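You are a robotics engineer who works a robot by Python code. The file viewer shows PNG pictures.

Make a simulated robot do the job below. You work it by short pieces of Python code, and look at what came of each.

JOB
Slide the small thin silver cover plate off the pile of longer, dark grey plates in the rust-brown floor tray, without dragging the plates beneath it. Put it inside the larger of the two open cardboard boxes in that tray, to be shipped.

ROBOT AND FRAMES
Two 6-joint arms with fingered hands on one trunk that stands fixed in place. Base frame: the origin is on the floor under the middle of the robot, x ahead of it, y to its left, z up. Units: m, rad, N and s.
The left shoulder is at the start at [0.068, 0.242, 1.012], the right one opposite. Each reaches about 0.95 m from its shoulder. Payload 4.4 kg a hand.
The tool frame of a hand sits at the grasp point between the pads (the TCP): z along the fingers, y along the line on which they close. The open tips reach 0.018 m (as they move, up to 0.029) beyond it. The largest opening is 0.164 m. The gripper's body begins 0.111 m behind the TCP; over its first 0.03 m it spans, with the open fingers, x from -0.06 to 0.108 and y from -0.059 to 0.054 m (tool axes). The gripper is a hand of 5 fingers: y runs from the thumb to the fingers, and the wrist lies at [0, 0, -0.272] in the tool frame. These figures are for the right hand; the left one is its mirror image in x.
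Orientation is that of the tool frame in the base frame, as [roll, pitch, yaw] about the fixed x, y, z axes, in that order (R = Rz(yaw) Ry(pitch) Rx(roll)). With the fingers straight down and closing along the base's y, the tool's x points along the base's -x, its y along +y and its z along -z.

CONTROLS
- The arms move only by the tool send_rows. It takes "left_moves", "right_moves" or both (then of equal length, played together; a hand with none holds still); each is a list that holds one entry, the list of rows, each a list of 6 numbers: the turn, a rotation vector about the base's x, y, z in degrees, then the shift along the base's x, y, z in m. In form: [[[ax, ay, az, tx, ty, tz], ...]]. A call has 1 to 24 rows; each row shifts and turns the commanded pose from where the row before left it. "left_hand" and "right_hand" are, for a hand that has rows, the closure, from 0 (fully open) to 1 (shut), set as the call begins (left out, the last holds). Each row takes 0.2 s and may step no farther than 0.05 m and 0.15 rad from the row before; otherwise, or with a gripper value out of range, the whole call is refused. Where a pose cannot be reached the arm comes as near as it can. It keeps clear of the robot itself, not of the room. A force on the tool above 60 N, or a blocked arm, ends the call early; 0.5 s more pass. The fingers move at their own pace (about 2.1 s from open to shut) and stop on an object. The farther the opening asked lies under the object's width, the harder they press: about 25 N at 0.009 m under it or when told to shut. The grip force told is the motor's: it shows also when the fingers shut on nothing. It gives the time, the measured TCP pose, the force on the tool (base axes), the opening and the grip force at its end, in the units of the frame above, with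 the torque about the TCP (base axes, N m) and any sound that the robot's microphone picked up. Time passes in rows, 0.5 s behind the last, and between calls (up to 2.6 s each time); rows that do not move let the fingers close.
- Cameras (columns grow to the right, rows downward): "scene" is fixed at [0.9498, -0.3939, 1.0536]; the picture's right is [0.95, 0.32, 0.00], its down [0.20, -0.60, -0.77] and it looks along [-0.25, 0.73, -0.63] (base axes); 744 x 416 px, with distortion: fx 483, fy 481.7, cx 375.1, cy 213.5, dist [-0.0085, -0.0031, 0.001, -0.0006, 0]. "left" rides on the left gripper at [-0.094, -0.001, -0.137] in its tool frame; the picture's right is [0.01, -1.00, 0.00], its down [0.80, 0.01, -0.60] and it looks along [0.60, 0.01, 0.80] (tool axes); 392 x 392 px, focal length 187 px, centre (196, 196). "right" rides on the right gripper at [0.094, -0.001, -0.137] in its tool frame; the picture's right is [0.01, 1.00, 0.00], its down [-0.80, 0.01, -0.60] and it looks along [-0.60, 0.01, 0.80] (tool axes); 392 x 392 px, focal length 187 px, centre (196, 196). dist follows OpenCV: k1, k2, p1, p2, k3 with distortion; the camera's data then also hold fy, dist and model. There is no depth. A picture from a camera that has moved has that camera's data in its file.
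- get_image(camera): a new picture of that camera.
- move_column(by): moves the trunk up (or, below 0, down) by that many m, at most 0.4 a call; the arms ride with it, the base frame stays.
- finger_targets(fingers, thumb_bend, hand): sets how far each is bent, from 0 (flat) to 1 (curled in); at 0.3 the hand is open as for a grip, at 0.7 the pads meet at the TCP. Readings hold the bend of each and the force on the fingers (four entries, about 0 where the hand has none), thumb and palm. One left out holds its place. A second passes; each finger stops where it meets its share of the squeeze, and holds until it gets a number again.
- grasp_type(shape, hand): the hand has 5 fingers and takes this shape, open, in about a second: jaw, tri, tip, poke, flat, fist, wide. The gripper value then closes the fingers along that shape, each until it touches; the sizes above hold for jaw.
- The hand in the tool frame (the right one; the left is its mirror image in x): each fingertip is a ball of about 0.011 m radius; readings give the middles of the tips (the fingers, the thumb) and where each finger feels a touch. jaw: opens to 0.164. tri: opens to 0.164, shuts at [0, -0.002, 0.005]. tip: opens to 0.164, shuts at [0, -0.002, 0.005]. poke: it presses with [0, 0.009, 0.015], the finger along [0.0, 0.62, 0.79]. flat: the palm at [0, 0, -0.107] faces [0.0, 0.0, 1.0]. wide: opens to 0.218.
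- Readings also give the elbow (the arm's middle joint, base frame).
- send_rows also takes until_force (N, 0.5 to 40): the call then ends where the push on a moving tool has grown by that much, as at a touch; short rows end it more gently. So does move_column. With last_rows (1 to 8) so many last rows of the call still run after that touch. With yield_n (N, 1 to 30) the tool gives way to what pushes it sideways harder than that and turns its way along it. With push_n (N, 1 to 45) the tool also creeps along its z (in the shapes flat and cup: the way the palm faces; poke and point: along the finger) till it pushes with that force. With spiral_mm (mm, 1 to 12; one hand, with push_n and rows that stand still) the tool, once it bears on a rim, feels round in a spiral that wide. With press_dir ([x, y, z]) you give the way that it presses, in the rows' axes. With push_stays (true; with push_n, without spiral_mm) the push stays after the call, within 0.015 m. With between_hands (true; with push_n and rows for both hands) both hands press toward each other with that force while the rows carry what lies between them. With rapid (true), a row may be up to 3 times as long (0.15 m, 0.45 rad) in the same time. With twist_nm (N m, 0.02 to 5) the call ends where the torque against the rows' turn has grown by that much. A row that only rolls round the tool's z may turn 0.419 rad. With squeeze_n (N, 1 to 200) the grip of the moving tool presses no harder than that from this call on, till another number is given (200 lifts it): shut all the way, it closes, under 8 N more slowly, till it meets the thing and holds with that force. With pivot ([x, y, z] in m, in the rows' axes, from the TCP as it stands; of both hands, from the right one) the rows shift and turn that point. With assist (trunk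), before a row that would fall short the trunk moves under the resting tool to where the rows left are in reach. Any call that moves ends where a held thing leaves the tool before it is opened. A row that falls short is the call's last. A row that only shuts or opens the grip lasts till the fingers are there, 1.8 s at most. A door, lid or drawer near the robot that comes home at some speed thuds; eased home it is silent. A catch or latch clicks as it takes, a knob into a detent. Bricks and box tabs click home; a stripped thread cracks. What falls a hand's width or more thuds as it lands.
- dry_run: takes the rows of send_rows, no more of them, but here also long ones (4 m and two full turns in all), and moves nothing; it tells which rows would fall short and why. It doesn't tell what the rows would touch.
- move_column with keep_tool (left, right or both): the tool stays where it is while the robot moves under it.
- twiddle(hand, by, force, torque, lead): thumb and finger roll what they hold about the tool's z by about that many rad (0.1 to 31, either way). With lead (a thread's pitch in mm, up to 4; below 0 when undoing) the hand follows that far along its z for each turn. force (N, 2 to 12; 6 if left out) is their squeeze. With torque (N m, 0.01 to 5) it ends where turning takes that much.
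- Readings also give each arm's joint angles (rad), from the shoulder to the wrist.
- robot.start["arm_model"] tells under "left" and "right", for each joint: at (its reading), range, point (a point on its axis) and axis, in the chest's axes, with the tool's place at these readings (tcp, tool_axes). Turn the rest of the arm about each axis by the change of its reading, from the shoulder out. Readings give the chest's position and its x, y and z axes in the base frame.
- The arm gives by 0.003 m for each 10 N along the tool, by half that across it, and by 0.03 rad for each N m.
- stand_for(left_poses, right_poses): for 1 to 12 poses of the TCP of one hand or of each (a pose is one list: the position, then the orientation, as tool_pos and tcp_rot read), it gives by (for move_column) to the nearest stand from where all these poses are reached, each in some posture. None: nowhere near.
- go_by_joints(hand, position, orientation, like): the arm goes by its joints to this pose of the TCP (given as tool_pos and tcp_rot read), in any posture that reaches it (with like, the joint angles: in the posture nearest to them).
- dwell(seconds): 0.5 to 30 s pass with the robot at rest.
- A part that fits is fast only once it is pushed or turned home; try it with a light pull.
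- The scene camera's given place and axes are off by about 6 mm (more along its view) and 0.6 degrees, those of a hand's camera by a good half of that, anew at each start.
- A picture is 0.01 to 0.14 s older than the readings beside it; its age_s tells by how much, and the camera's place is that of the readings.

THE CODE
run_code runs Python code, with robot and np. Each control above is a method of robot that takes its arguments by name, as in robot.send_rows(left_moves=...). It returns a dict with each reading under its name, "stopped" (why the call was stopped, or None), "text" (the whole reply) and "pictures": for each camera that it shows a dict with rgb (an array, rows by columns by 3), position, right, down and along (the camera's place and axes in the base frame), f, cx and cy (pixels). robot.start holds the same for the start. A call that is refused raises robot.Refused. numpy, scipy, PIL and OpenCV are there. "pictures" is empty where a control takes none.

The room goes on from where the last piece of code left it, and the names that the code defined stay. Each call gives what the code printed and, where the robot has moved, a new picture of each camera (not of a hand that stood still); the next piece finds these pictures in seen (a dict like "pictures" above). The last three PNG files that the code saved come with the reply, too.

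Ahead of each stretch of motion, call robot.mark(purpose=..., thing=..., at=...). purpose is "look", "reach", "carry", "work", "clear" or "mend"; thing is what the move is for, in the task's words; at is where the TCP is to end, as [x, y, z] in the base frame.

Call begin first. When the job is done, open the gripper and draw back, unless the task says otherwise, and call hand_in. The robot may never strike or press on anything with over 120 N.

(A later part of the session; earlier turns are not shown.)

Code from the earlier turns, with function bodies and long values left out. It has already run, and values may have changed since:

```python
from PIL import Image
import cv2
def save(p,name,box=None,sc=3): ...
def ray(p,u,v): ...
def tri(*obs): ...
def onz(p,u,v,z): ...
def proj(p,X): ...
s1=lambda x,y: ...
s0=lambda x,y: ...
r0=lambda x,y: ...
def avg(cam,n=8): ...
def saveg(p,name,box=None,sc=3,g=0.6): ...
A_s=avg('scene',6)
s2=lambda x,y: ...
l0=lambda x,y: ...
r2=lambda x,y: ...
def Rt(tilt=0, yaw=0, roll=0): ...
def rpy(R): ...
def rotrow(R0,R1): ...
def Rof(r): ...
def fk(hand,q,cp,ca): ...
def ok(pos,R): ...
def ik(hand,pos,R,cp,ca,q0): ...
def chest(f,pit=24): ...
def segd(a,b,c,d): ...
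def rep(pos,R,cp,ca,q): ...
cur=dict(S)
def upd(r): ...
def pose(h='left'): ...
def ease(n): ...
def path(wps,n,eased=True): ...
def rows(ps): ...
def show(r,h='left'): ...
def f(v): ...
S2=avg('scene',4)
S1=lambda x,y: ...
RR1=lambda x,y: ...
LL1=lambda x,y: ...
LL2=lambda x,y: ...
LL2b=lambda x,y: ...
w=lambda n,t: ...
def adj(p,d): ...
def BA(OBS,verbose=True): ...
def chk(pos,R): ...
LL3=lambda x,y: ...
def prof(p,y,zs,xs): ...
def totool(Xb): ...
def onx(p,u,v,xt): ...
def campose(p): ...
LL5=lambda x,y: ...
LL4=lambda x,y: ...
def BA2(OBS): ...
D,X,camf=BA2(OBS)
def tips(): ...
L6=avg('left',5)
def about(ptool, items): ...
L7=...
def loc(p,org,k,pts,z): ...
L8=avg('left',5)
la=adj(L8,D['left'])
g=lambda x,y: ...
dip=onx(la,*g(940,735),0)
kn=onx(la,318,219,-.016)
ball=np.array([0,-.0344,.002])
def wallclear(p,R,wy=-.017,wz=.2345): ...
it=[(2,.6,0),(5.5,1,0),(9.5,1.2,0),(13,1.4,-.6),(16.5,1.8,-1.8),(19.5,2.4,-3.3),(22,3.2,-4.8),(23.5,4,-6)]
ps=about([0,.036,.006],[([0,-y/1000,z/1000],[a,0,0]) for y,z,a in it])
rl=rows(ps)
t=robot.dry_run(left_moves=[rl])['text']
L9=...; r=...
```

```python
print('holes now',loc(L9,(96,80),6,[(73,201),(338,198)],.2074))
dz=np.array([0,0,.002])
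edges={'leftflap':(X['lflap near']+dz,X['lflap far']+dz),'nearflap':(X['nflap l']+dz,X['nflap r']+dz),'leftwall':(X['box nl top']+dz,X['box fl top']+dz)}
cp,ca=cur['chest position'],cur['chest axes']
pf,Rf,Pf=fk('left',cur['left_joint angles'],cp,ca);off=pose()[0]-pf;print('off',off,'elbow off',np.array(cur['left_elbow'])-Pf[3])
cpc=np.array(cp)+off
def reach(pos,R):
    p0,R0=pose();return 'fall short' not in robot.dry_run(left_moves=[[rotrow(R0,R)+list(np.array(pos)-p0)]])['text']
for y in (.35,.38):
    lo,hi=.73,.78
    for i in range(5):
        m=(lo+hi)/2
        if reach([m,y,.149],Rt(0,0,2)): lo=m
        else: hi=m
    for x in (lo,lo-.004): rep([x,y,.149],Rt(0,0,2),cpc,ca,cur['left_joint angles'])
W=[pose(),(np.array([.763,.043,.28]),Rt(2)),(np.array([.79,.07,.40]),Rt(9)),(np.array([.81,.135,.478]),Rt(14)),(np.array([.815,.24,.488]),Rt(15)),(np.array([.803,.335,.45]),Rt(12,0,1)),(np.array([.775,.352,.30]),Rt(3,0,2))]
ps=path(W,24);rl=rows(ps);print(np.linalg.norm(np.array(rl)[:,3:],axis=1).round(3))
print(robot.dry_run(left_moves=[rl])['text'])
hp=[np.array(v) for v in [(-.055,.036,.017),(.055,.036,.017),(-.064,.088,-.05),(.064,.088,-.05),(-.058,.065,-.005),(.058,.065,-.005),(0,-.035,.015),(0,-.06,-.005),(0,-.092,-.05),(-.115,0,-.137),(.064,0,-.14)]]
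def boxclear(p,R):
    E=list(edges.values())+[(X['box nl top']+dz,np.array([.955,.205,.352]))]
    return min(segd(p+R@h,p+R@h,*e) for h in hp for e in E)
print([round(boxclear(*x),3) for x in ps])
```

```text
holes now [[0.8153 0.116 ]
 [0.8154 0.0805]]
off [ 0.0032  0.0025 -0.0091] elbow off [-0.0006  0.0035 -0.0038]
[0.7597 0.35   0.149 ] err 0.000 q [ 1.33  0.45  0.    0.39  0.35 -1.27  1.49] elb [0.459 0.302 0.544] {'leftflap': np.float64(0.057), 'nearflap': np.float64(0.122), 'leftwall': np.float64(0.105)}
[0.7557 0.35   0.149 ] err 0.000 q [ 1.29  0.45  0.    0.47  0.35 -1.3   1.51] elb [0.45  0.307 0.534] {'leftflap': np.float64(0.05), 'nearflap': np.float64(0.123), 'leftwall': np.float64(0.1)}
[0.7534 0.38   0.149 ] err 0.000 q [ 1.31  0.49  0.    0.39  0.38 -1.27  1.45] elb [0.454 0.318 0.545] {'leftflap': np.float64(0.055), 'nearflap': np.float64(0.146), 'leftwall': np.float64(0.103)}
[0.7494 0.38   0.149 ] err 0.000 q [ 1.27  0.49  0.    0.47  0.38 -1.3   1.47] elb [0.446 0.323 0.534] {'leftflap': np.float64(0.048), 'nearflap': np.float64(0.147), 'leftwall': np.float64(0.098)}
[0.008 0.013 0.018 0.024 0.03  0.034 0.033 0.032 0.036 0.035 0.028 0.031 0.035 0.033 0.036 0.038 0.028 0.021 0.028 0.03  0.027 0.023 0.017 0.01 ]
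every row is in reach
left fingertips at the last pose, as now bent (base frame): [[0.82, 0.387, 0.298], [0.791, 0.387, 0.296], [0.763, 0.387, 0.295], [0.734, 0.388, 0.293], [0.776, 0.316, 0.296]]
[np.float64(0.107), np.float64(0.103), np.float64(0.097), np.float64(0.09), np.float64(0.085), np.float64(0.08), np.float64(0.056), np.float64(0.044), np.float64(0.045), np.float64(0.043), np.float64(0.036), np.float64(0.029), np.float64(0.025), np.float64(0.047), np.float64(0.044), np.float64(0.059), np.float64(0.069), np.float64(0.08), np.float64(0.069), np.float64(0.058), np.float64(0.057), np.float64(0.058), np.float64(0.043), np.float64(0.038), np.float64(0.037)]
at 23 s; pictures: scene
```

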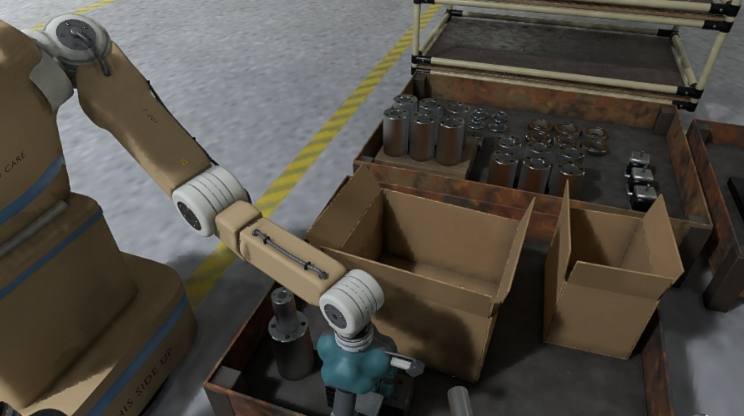

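```python
W=[pose(),(np.array([.763,.043,.28]),Rt(2)),(np.array([.79,.066,.405]),Rt(10)),(np.array([.812,.13,.487]),Rt(16)),(np.array([.817,.24,.495]),Rt(16)),(np.array([.803,.338,.455]),Rt(12,0,1)),(np.array([.768,.353,.25]),Rt(2,0,2))]
ps=path(W,24);rl=rows(ps);print(np.linalg.norm(np.array(rl)[:,3:],axis=1).max(),min(boxclear(*x) for x in ps))
t=robot.dry_run(left_moves=[rl])['text'];print(t)
if 'fall short' not in t:
    robot.mark(purpose='carry',thing='silver cover plate',at=[.757,.35,.15])
    r=upd(robot.send_rows(left_moves=[rl]));show(r)
    L10=avg('left',4);S10=avg('scene',4);saveg(L10,'l1.png',None,3,.7);saveg(S10,'s1.png',(230,100,560,416),4,.7)
```

```text
0.042797349041543566 0.028751166780140894
every row is in reach
left fingertips at the last pose, as now bent (base frame): [[0.813, 0.388, 0.247], [0.784, 0.388, 0.246], [0.756, 0.388, 0.245], [0.727, 0.388, 0.244], [0.769, 0.317, 0.246]]
stopped None
  t 28.4
  left_tool_pos [0.7672, 0.3543, 0.2493]
  left_tcp_rot [3.104, 0.035, 3.139]
  left_wrist_force [0.6, 0.6, -1.6]
  left_wrist_torque [0.0, 0.0, -0.03]
  left_finger_gap 0.0478
  left_grasp_force 13.8
  left_shape tip
  left_bend [0.58, 0.59]
  left_finger forces [2.1, 3.3, 4.9, 1.1, 11.4, 0.0]
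  left_fingertips [[-0.0429, 0.0348, 0.0061], [-0.0137, 0.0351, 0.006], [0.0146, 0.0343, 0.0059], [0.0432, 0.0351, 0.0061], [-0.0004, -0.0354, 0.0033]]
  left_touch [[-0.0425, 0.0255, 0.0063], [-0.0144, 0.0265, 0.006], [0.015, 0.0264, 0.0066], [0.0379, 0.0262, 0.0066], [-0.0009, -0.0238, 0.0042]]
  left_joint angles [1.201, 0.527, 0.0, 0.93, 0.4, -1.621, 1.597]
  left_elbow [0.4248, 0.3435, 0.5268]
  left joints allow a turn about the tool's z of [4.538, -1.396]
  trunk travel left (down, up) [-0.001, 0.741]
  chest position [0.1297, 0.0003, 0.7476]
  chest axes [[0.878, -0.0001, -0.4786], [0.0, 1.0, -0.0001], [0.4786, 0.0001, 0.878]]
at 28 s; pictures: scene, left, l1.png, s1.png
```

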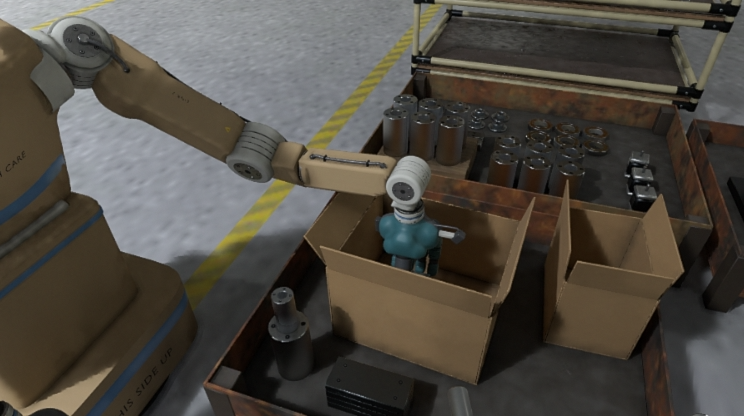

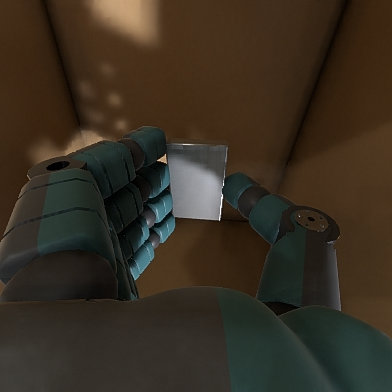

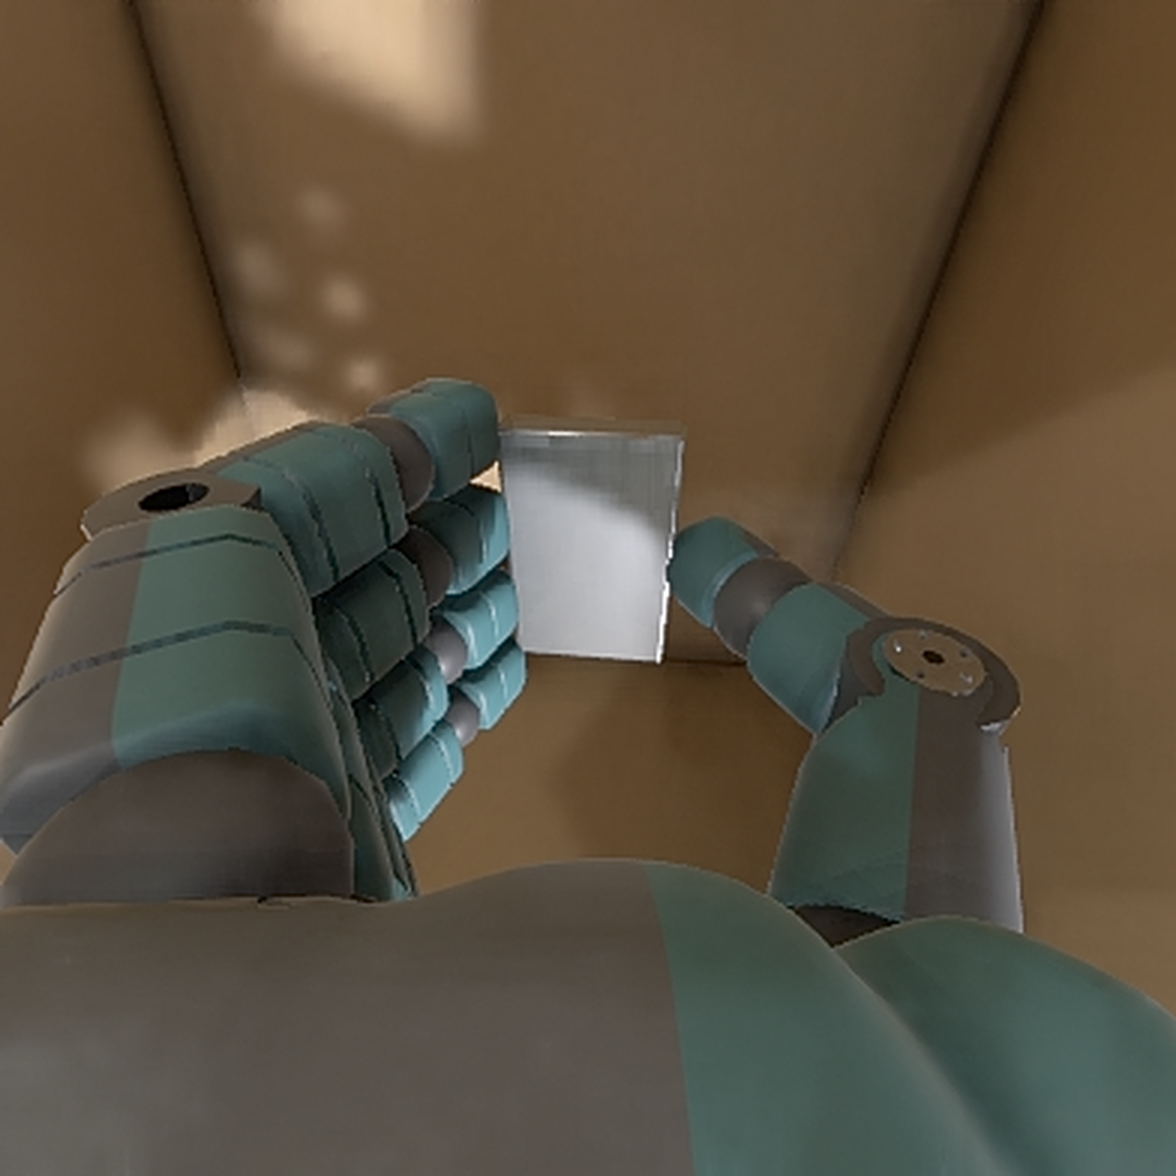

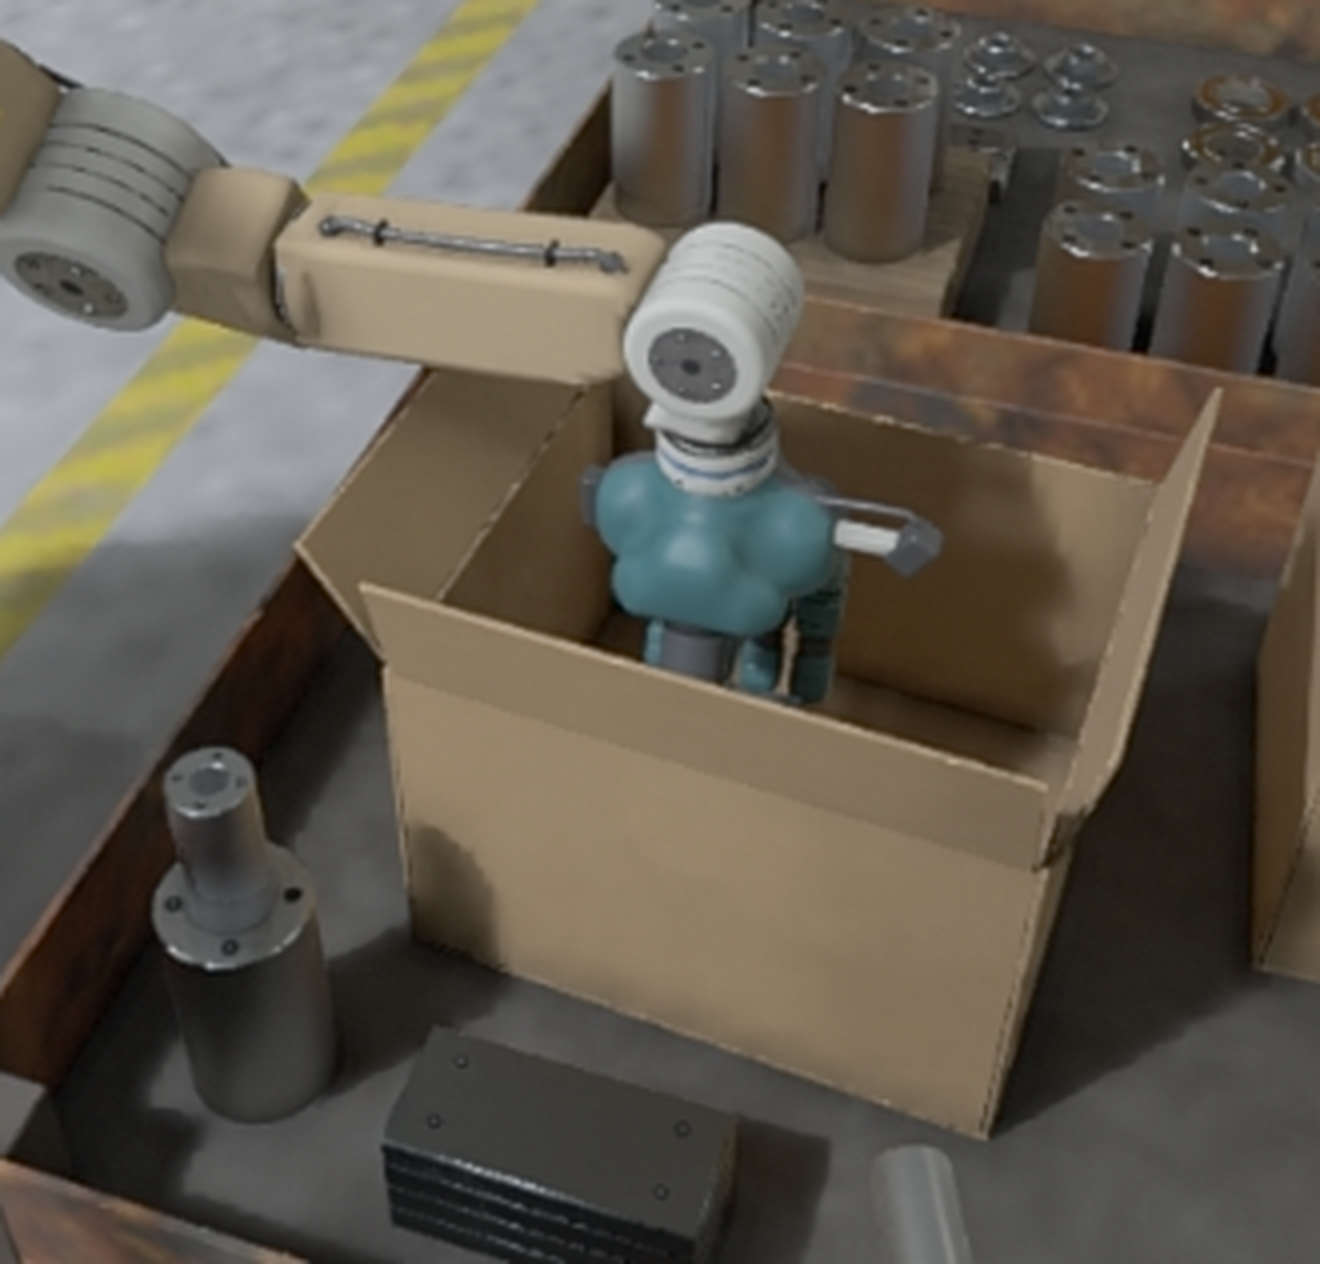

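```python
la=adj(L10,D['left'])
for z in (.125,.13,.135): print(z,[onz(la,x/3,y/3,z).round(4)[:2] for x,y in [(1045,0),(862,497),(131,0),(240,375),(700,661)]])
RP=Rt(0,0,2)
W=[pose(),(np.array([.7585,.35,.162]),RP)]
ps=path(W,6)
slow=[(np.array([.7585-.0055*k/13,.35,.162-.021*k/13]),RP) for k in range(1,14)]
print(robot.dry_run(left_moves=[rows(ps+slow)])['text'])
for p,R in (ps[-1],slow[7],slow[-1]): rep(p,R,cpc,ca,cur['left_joint angles'])
```

```text
0.125 [array([0.9079, 0.2114]), array([0.7321, 0.223 ]), array([0.9131, 0.5129]), array([0.7915, 0.5207]), array([0.62  , 0.2924])]
0.13 [array([0.907, 0.214]), array([0.7344, 0.2254]), array([0.912 , 0.5098]), array([0.7927, 0.5174]), array([0.6246, 0.2935])]
0.135 [array([0.906 , 0.2167]), array([0.7368, 0.2279]), array([0.911 , 0.5067]), array([0.794 , 0.5142]), array([0.6291, 0.2946])]
every row is in reach
left fingertips at the last pose, as now bent (base frame): [[0.798, 0.383, 0.137], [0.769, 0.383, 0.137], [0.741, 0.384, 0.137], [0.712, 0.384, 0.137], [0.755, 0.312, 0.138]]
[0.7585 0.35   0.162 ] err 0.000 q [ 1.28  0.46  0.    0.53  0.35 -1.35  1.52] elb [0.447 0.311 0.531] {'leftflap': np.float64(0.055), 'nearflap': np.float64(0.126), 'leftwall': np.float64(0.108)}
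[0.7551 0.35   0.1491] err 0.000 q [ 1.29  0.45  0.    0.48  0.35 -1.31  1.51] elb [0.449 0.307 0.532] {'leftflap': np.float64(0.049), 'nearflap': np.float64(0.123), 'leftwall': np.float64(0.099)}
[0.753 0.35  0.141] err 0.000 q [ 1.3   0.44  0.    0.44  0.35 -1.28  1.5 ] elb [0.45  0.305 0.534] {'leftflap': np.float64(0.046), 'nearflap': np.float64(0.121), 'leftwall': np.float64(0.094)}
at 28 s; pictures: scene
```

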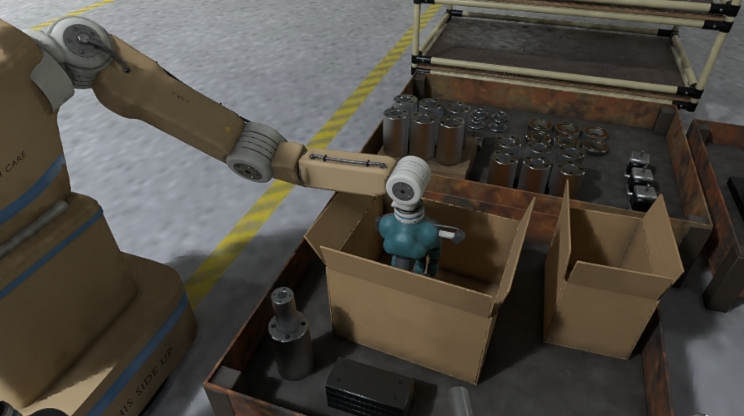

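```python
robot.mark(purpose='carry',thing='silver cover plate',at=[.757,.35,.153])
ps=path([pose(),(np.array([.7595,.35,.172]),RP)],5)
r=upd(robot.send_rows(left_moves=[rows(ps)]));print(r['stopped'],r['left_tool_pos'],r['left_wrist_force'])
if r['stopped'] is None and r['left_wrist_force'][2]<1:
    st=[3,3,2.5,2]+[1.5]*12
    rl=[[0,0,0,-.00017*s,0,-s/1000] for s in st]
    r=upd(robot.send_rows(left_moves=[rl],until_force=2.5));show(r);print(tips())
    L11=avg('left',4);S11=avg('scene',4);saveg(L11,'l1.png',None,3,.7);saveg(S11,'s1.png',(230,100,560,416),4,.7)
```

```text
None [0.7619, 0.3487, 0.1725] [0.0, 0.4, -1.5]
stopped stopped in row 11 (left hand): the force on the tool changed by as much as was asked; the commanded pose now lies on the row's line, as far along as the tool got
  t 32.5
  left_tool_pos [0.7571, 0.3487, 0.1558]
  left_tcp_rot [3.112, 0.001, 3.133]
  left_wrist_force [0.1, 0.4, 0.7]
  left_wrist_torque [-0.06, 0.01, 0.01]
  left_finger_gap 0.0478
  left_grasp_force 13.8
  left_shape tip
  left_bend [0.58, 0.59]
  left_finger forces [2.3, 3.3, 4.8, 1.1, 12.8, 0.1]
  left_fingertips [[-0.0429, 0.0348, 0.0061], [-0.0137, 0.0351, 0.006], [0.0146, 0.0343, 0.0059], [0.0432, 0.0351, 0.0061], [-0.0004, -0.0354, 0.0033]]
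  left_touch [[-0.0426, 0.026, 0.0064], [-0.0142, 0.0257, 0.0058], [0.0138, 0.0264, 0.0066], [0.0381, 0.0255, 0.0063], [-0.0001, -0.0251, 0.0057]]
  left_joint angles [1.278, 0.452, 0.0, 0.524, 0.349, -1.333, 1.511]
  left_elbow [0.4419, 0.3106, 0.5375]
  left joints allow a turn about the tool's z of [4.363, -1.396]
  trunk travel left (down, up) [-0.002, 0.74]
  chest position [0.1296, 0.0001, 0.7476]
  chest axes [[0.8781, 0.0, -0.4785], [0.0, 1.0, 0.0001], [0.4785, -0.0001, 0.8781]]
[[0.8003 0.3833 0.1508]
 [0.7711 0.3838 0.1509]
 [0.7428 0.3833 0.1509]
 [0.7142 0.3843 0.1507]
 [0.7572 0.3134 0.1515]]
at 33 s; pictures: scene, left, l1.png, s1.png
```

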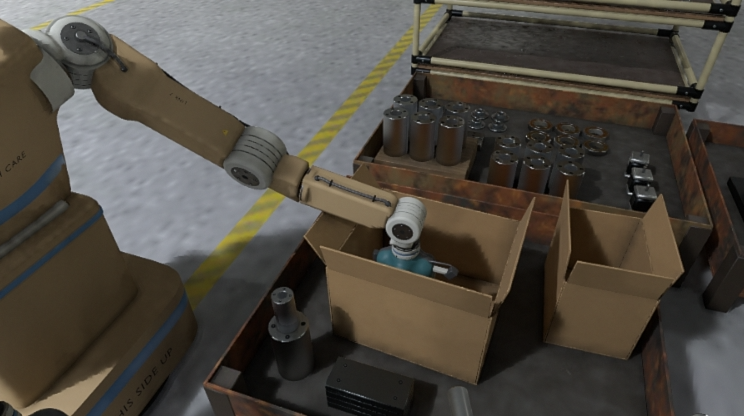

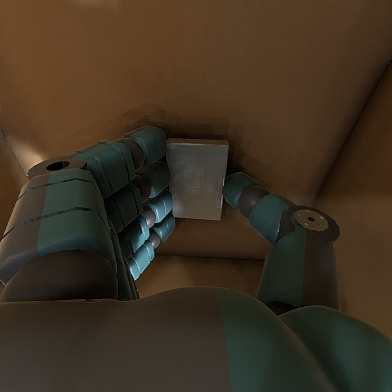

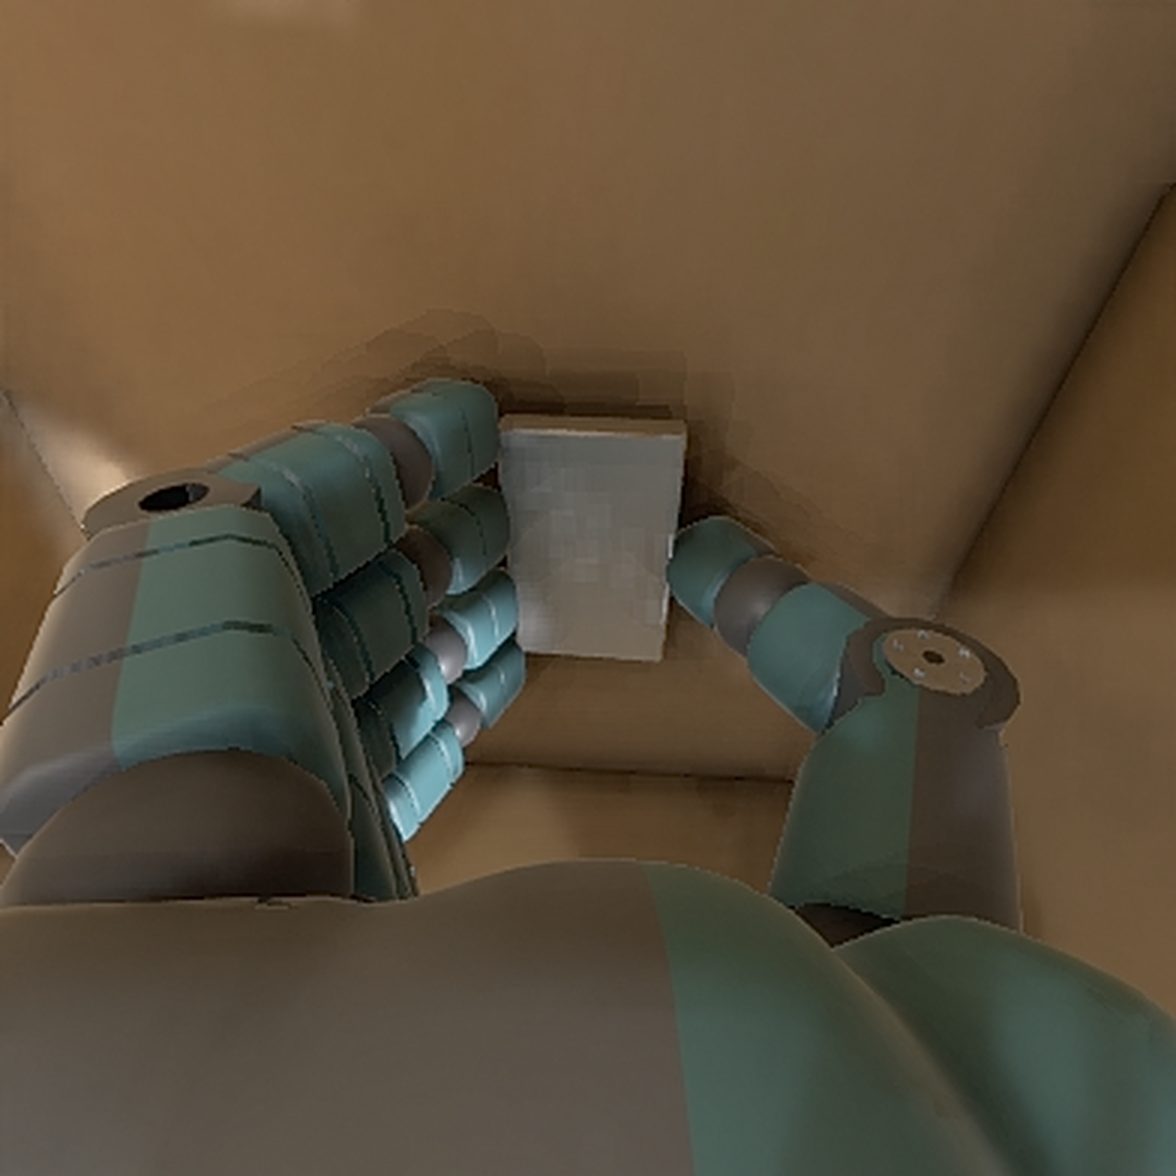

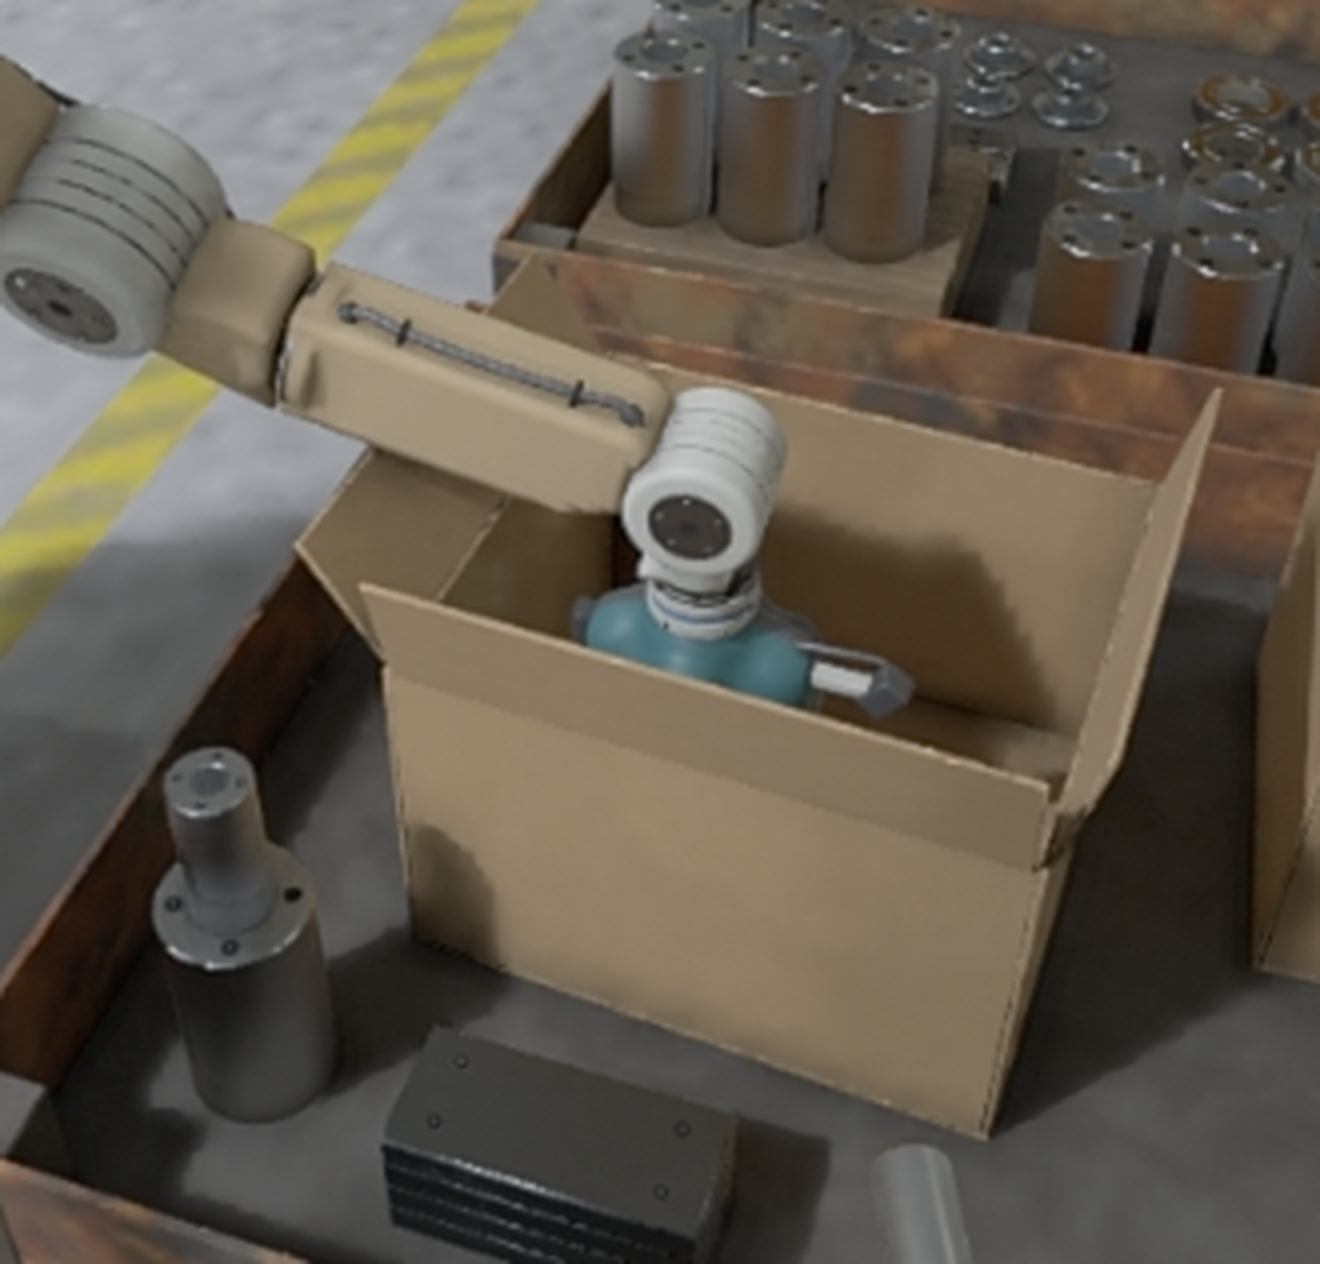

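```python
p0,R0=pose()
pre=[(p0,R0),(p0+[0,0,.001],R0),(p0+[0,0,.0015],R0),(p0+[0,0,.003],R0)]
W=[pre[-1],(np.array([.764,.356,.195]),Rt(1,0,1)),(np.array([.778,.37,.30]),Rt(5)),(np.array([.80,.373,.45]),Rt(15)),(np.array([.775,.375,.55]),Rt(31))]
ps=pre+path(W,15)[1:];rl=rows(ps)
t=robot.dry_run(left_moves=[rl])['text'];print(t,np.linalg.norm(np.array(rl)[:,3:],axis=1).max(),np.linalg.norm(np.array(rl)[:,:3],axis=1).max())
if 'fall short' not in t:
    robot.mark(purpose='clear',thing='silver cover plate',at=[.775,.375,.55])
    r=upd(robot.send_rows(left_moves=[rl],left_hand=0.0));print(r['text'])
    L12=avg('left',4);S12=avg('scene',6);saveg(L12,'l1.png',None,3,.7)
    a=(np.clip(A_s['rgb']/255,0,1)**.7*255).astype(np.uint8)[150:416,250:700];b=(np.clip(S12['rgb']/255,0,1)**.7*255).astype(np.uint8)[150:416,250:700]
    Image.fromarray(cv2.resize(np.vstack([a,b]),None,fx=2.5,fy=2.5,interpolation=cv2.INTER_CUBIC)).save('s1.png')
```

```text
every row is in reach
left fingertips at the last pose, as now bent (base frame): [[0.816, 0.41, 0.565], [0.791, 0.41, 0.551], [0.767, 0.41, 0.536], [0.742, 0.41, 0.521], [0.778, 0.339, 0.546]] 0.03281513748325818 5.036218310401554
t: 36.6
left_tool_pos: [0.7765, 0.3751, 0.5486]
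left_tcp_rot: [-3.139, 0.536, -3.135]
left_wrist_force: [0.4, -0.7, 0.0]
left_wrist_torque: [-0.02, -0.02, -0.01]
left_finger_gap: 0.164
left_grasp_force: 0.1
left_shape: tip
left_bend: [0.3, 0.23]
left_finger forces: [0.1, 0.0, 0.0, 0.0, 0.0, 0.0]
left_fingertips: [[-0.0436, 0.0928, 0.0067], [-0.0134, 0.0929, 0.0069], [0.0134, 0.0928, 0.0066], [0.0431, 0.0932, 0.0067], [0.0001, -0.0969, 0.0035]]
left_joint angles: [1.122, 0.972, 0.0, 1.73, 0.838, -1.745, 1.963]
left_elbow: [0.3819, 0.4772, 0.5978]
right_tool_pos: [0.519, -0.2792, 0.3388]
right_tcp_rot: [-3.138, 0.386, -3.14]
right_wrist_force: [-0.1, -0.4, -1.2]
right_wrist_torque: [0.02, 0.0, 0.02]
right_finger_gap: 0.1643
right_grasp_force: 0.1
right_shape: jaw
right_bend: [0.3, 0.3]
right_finger forces: [0.0, 0.0, 0.0, 0.0, 0.0, 0.0]
right_fingertips: [[0.0424, 0.0934, 0.0069], [0.0142, 0.0929, 0.0062], [-0.0146, 0.0925, 0.0075], [-0.0424, 0.0927, 0.0076], [0.0006, -0.0963, 0.0048]]
right_joint angles: [0.389, 0.564, 0.0, 2.41, 0.429, -1.827, -1.082]
right_elbow: [0.162, -0.4199, 0.4302]
left joints allow a turn about the tool's z of: [4.887, -1.047]
trunk travel left (down, up): [-0.002, 0.74]
chest position: [0.1293, 0.0007, 0.7477]
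chest axes: [[0.8783, -0.0004, -0.4781], [0.0001, 1.0, -0.0007], [0.4781, 0.0006, 0.8783]]
at 37 s; pictures: scene, left, l1.png, s1.png
```

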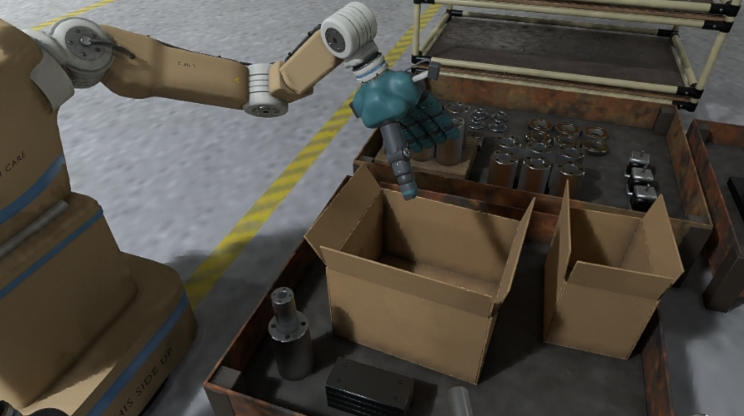

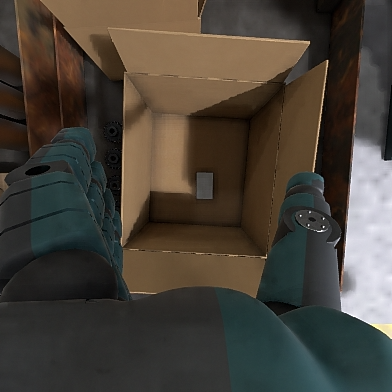

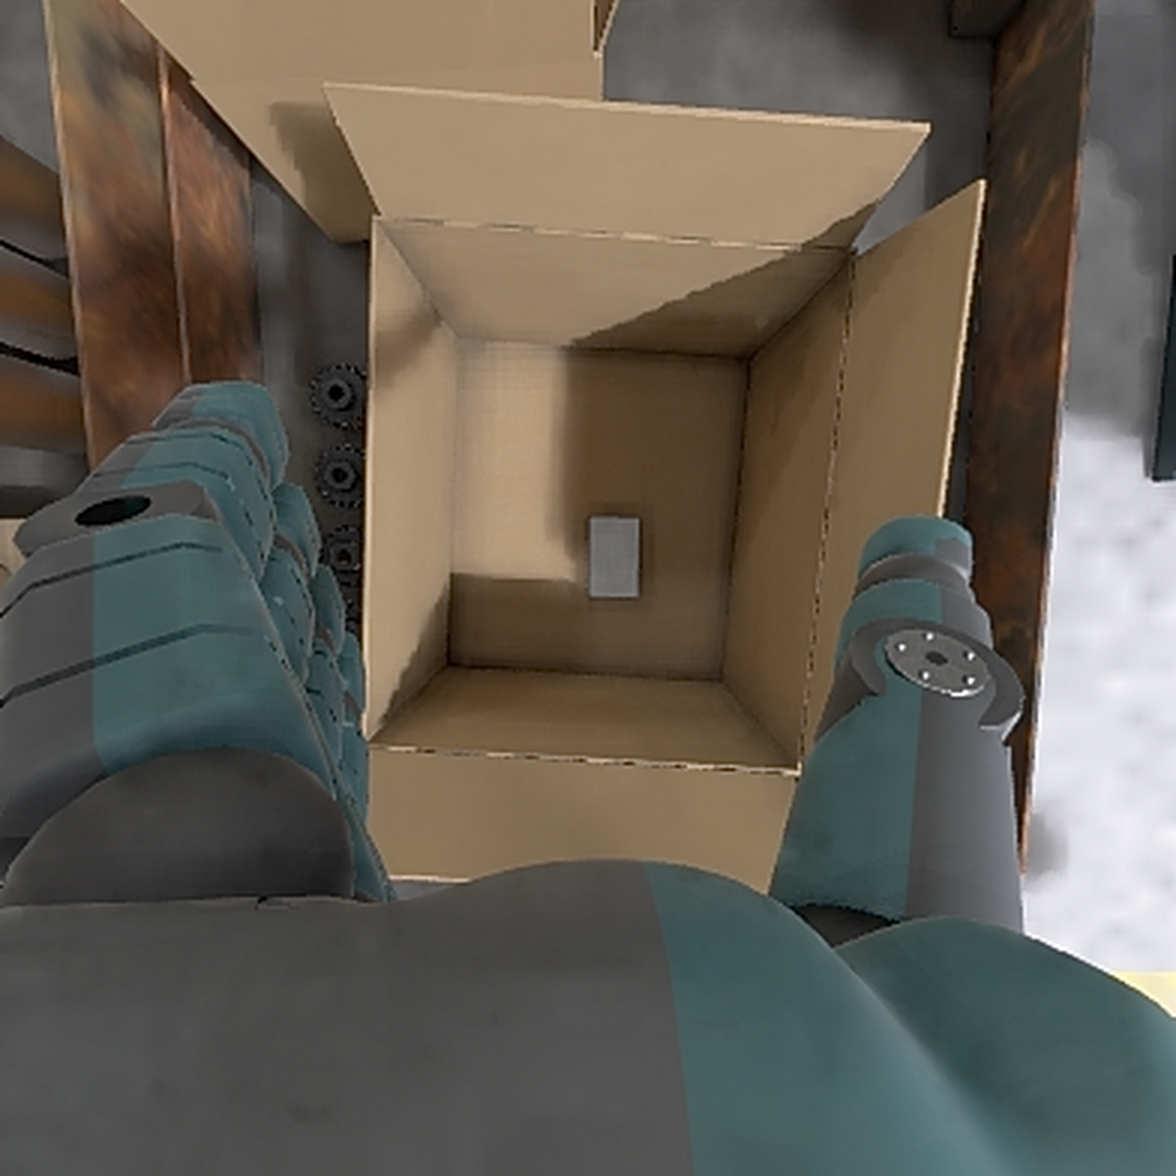

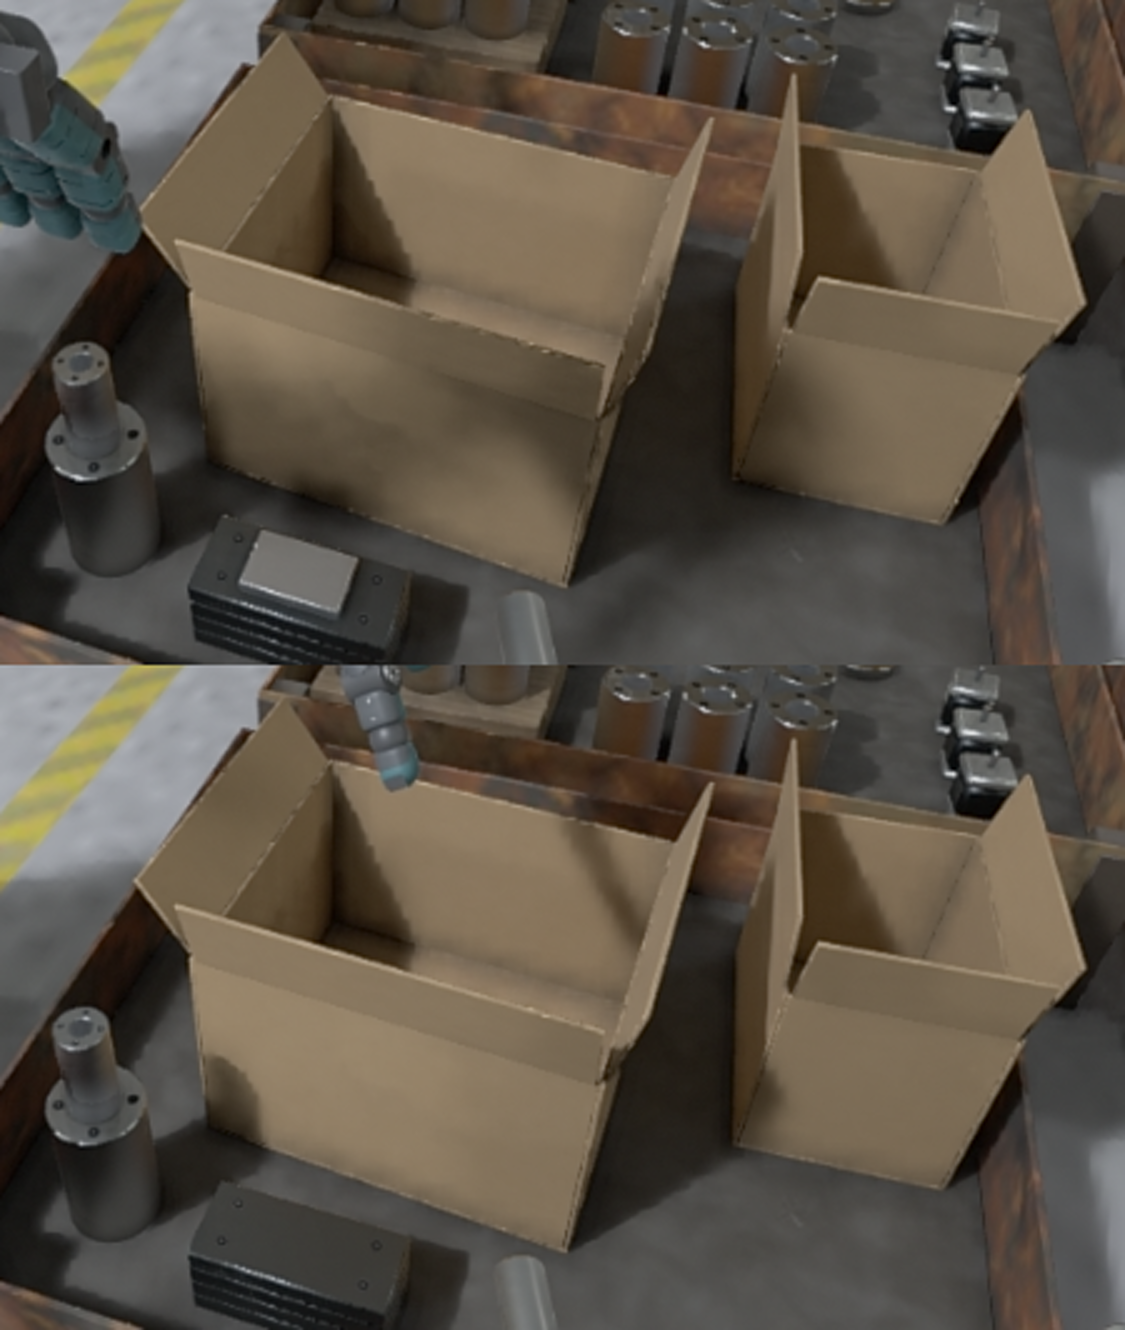

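```python
ims=[(np.clip(np.asarray(p['rgb'],float)/255,0,1)**.55*255).astype(np.uint8)[350:416,320:490] for p in (A_s,S2,S10,S12)]
Image.fromarray(cv2.resize(np.vstack(ims),None,fx=5,fy=5,interpolation=cv2.INTER_CUBIC)).save('s1.png')
g=lambda p,b:np.asarray(p['rgb'],np.float32).mean(2)[b[1]:b[3],b[0]:b[2]]
for n,b in {'hole3':(395,376,407,388),'hole1':(333,375,344,386),'post':(445,382,478,416),'cyl':(266,283,302,312)}.items():
    a=g(A_s,b);c=g(S12,b);M=np.eye(2,3,dtype=np.float32)
    try: print(n,cv2.findTransformECC(a,c,M,cv2.MOTION_TRANSLATION)[1][:,2])
    except Exception as e: print(n,'no fit')
```

```text
hole3 no fit
hole1 no fit
post [-0.801   0.0089]
cyl [ 0.1461 -0.0432]
at 37 s; pictures: s1.png
```

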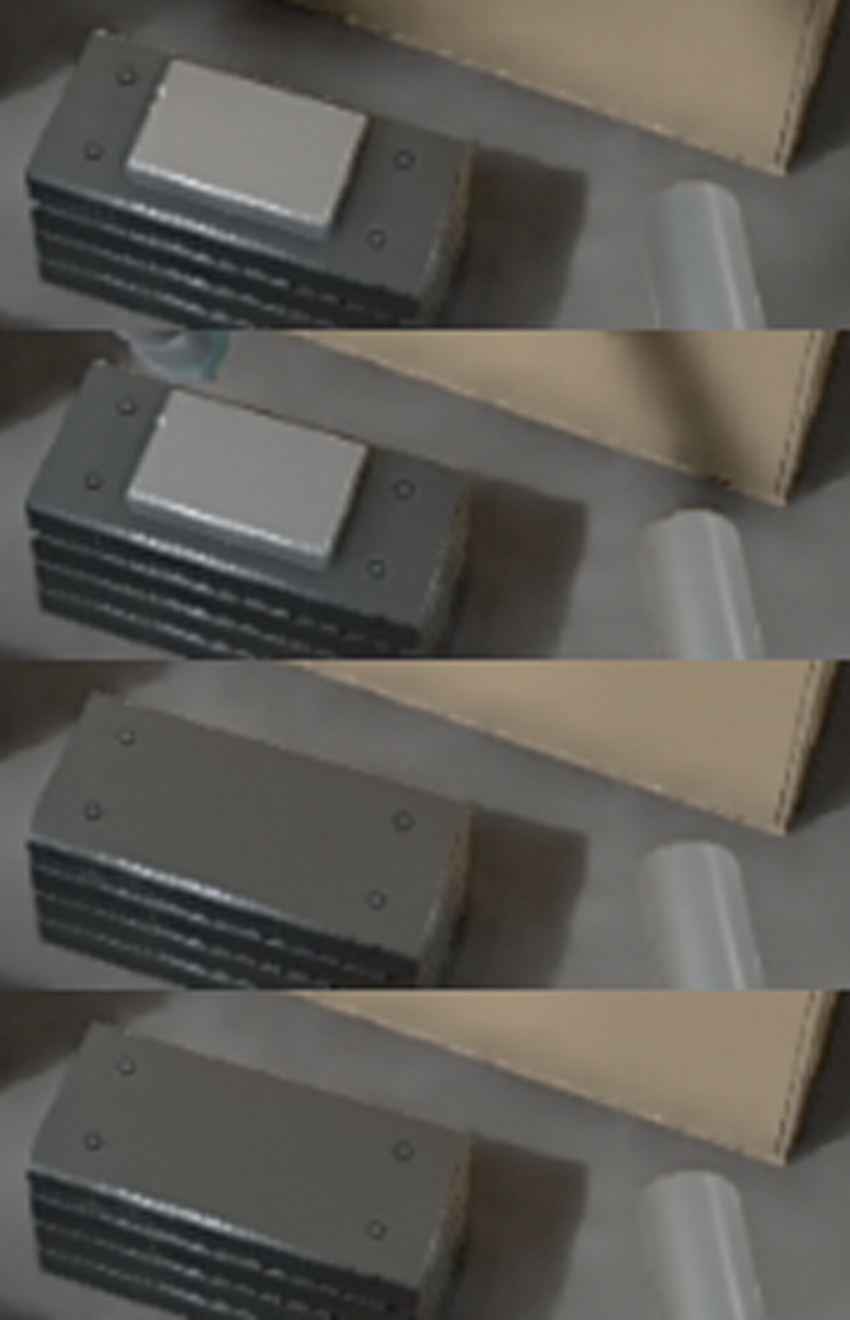

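Request:
hand_in()

```text
Handed in.
```

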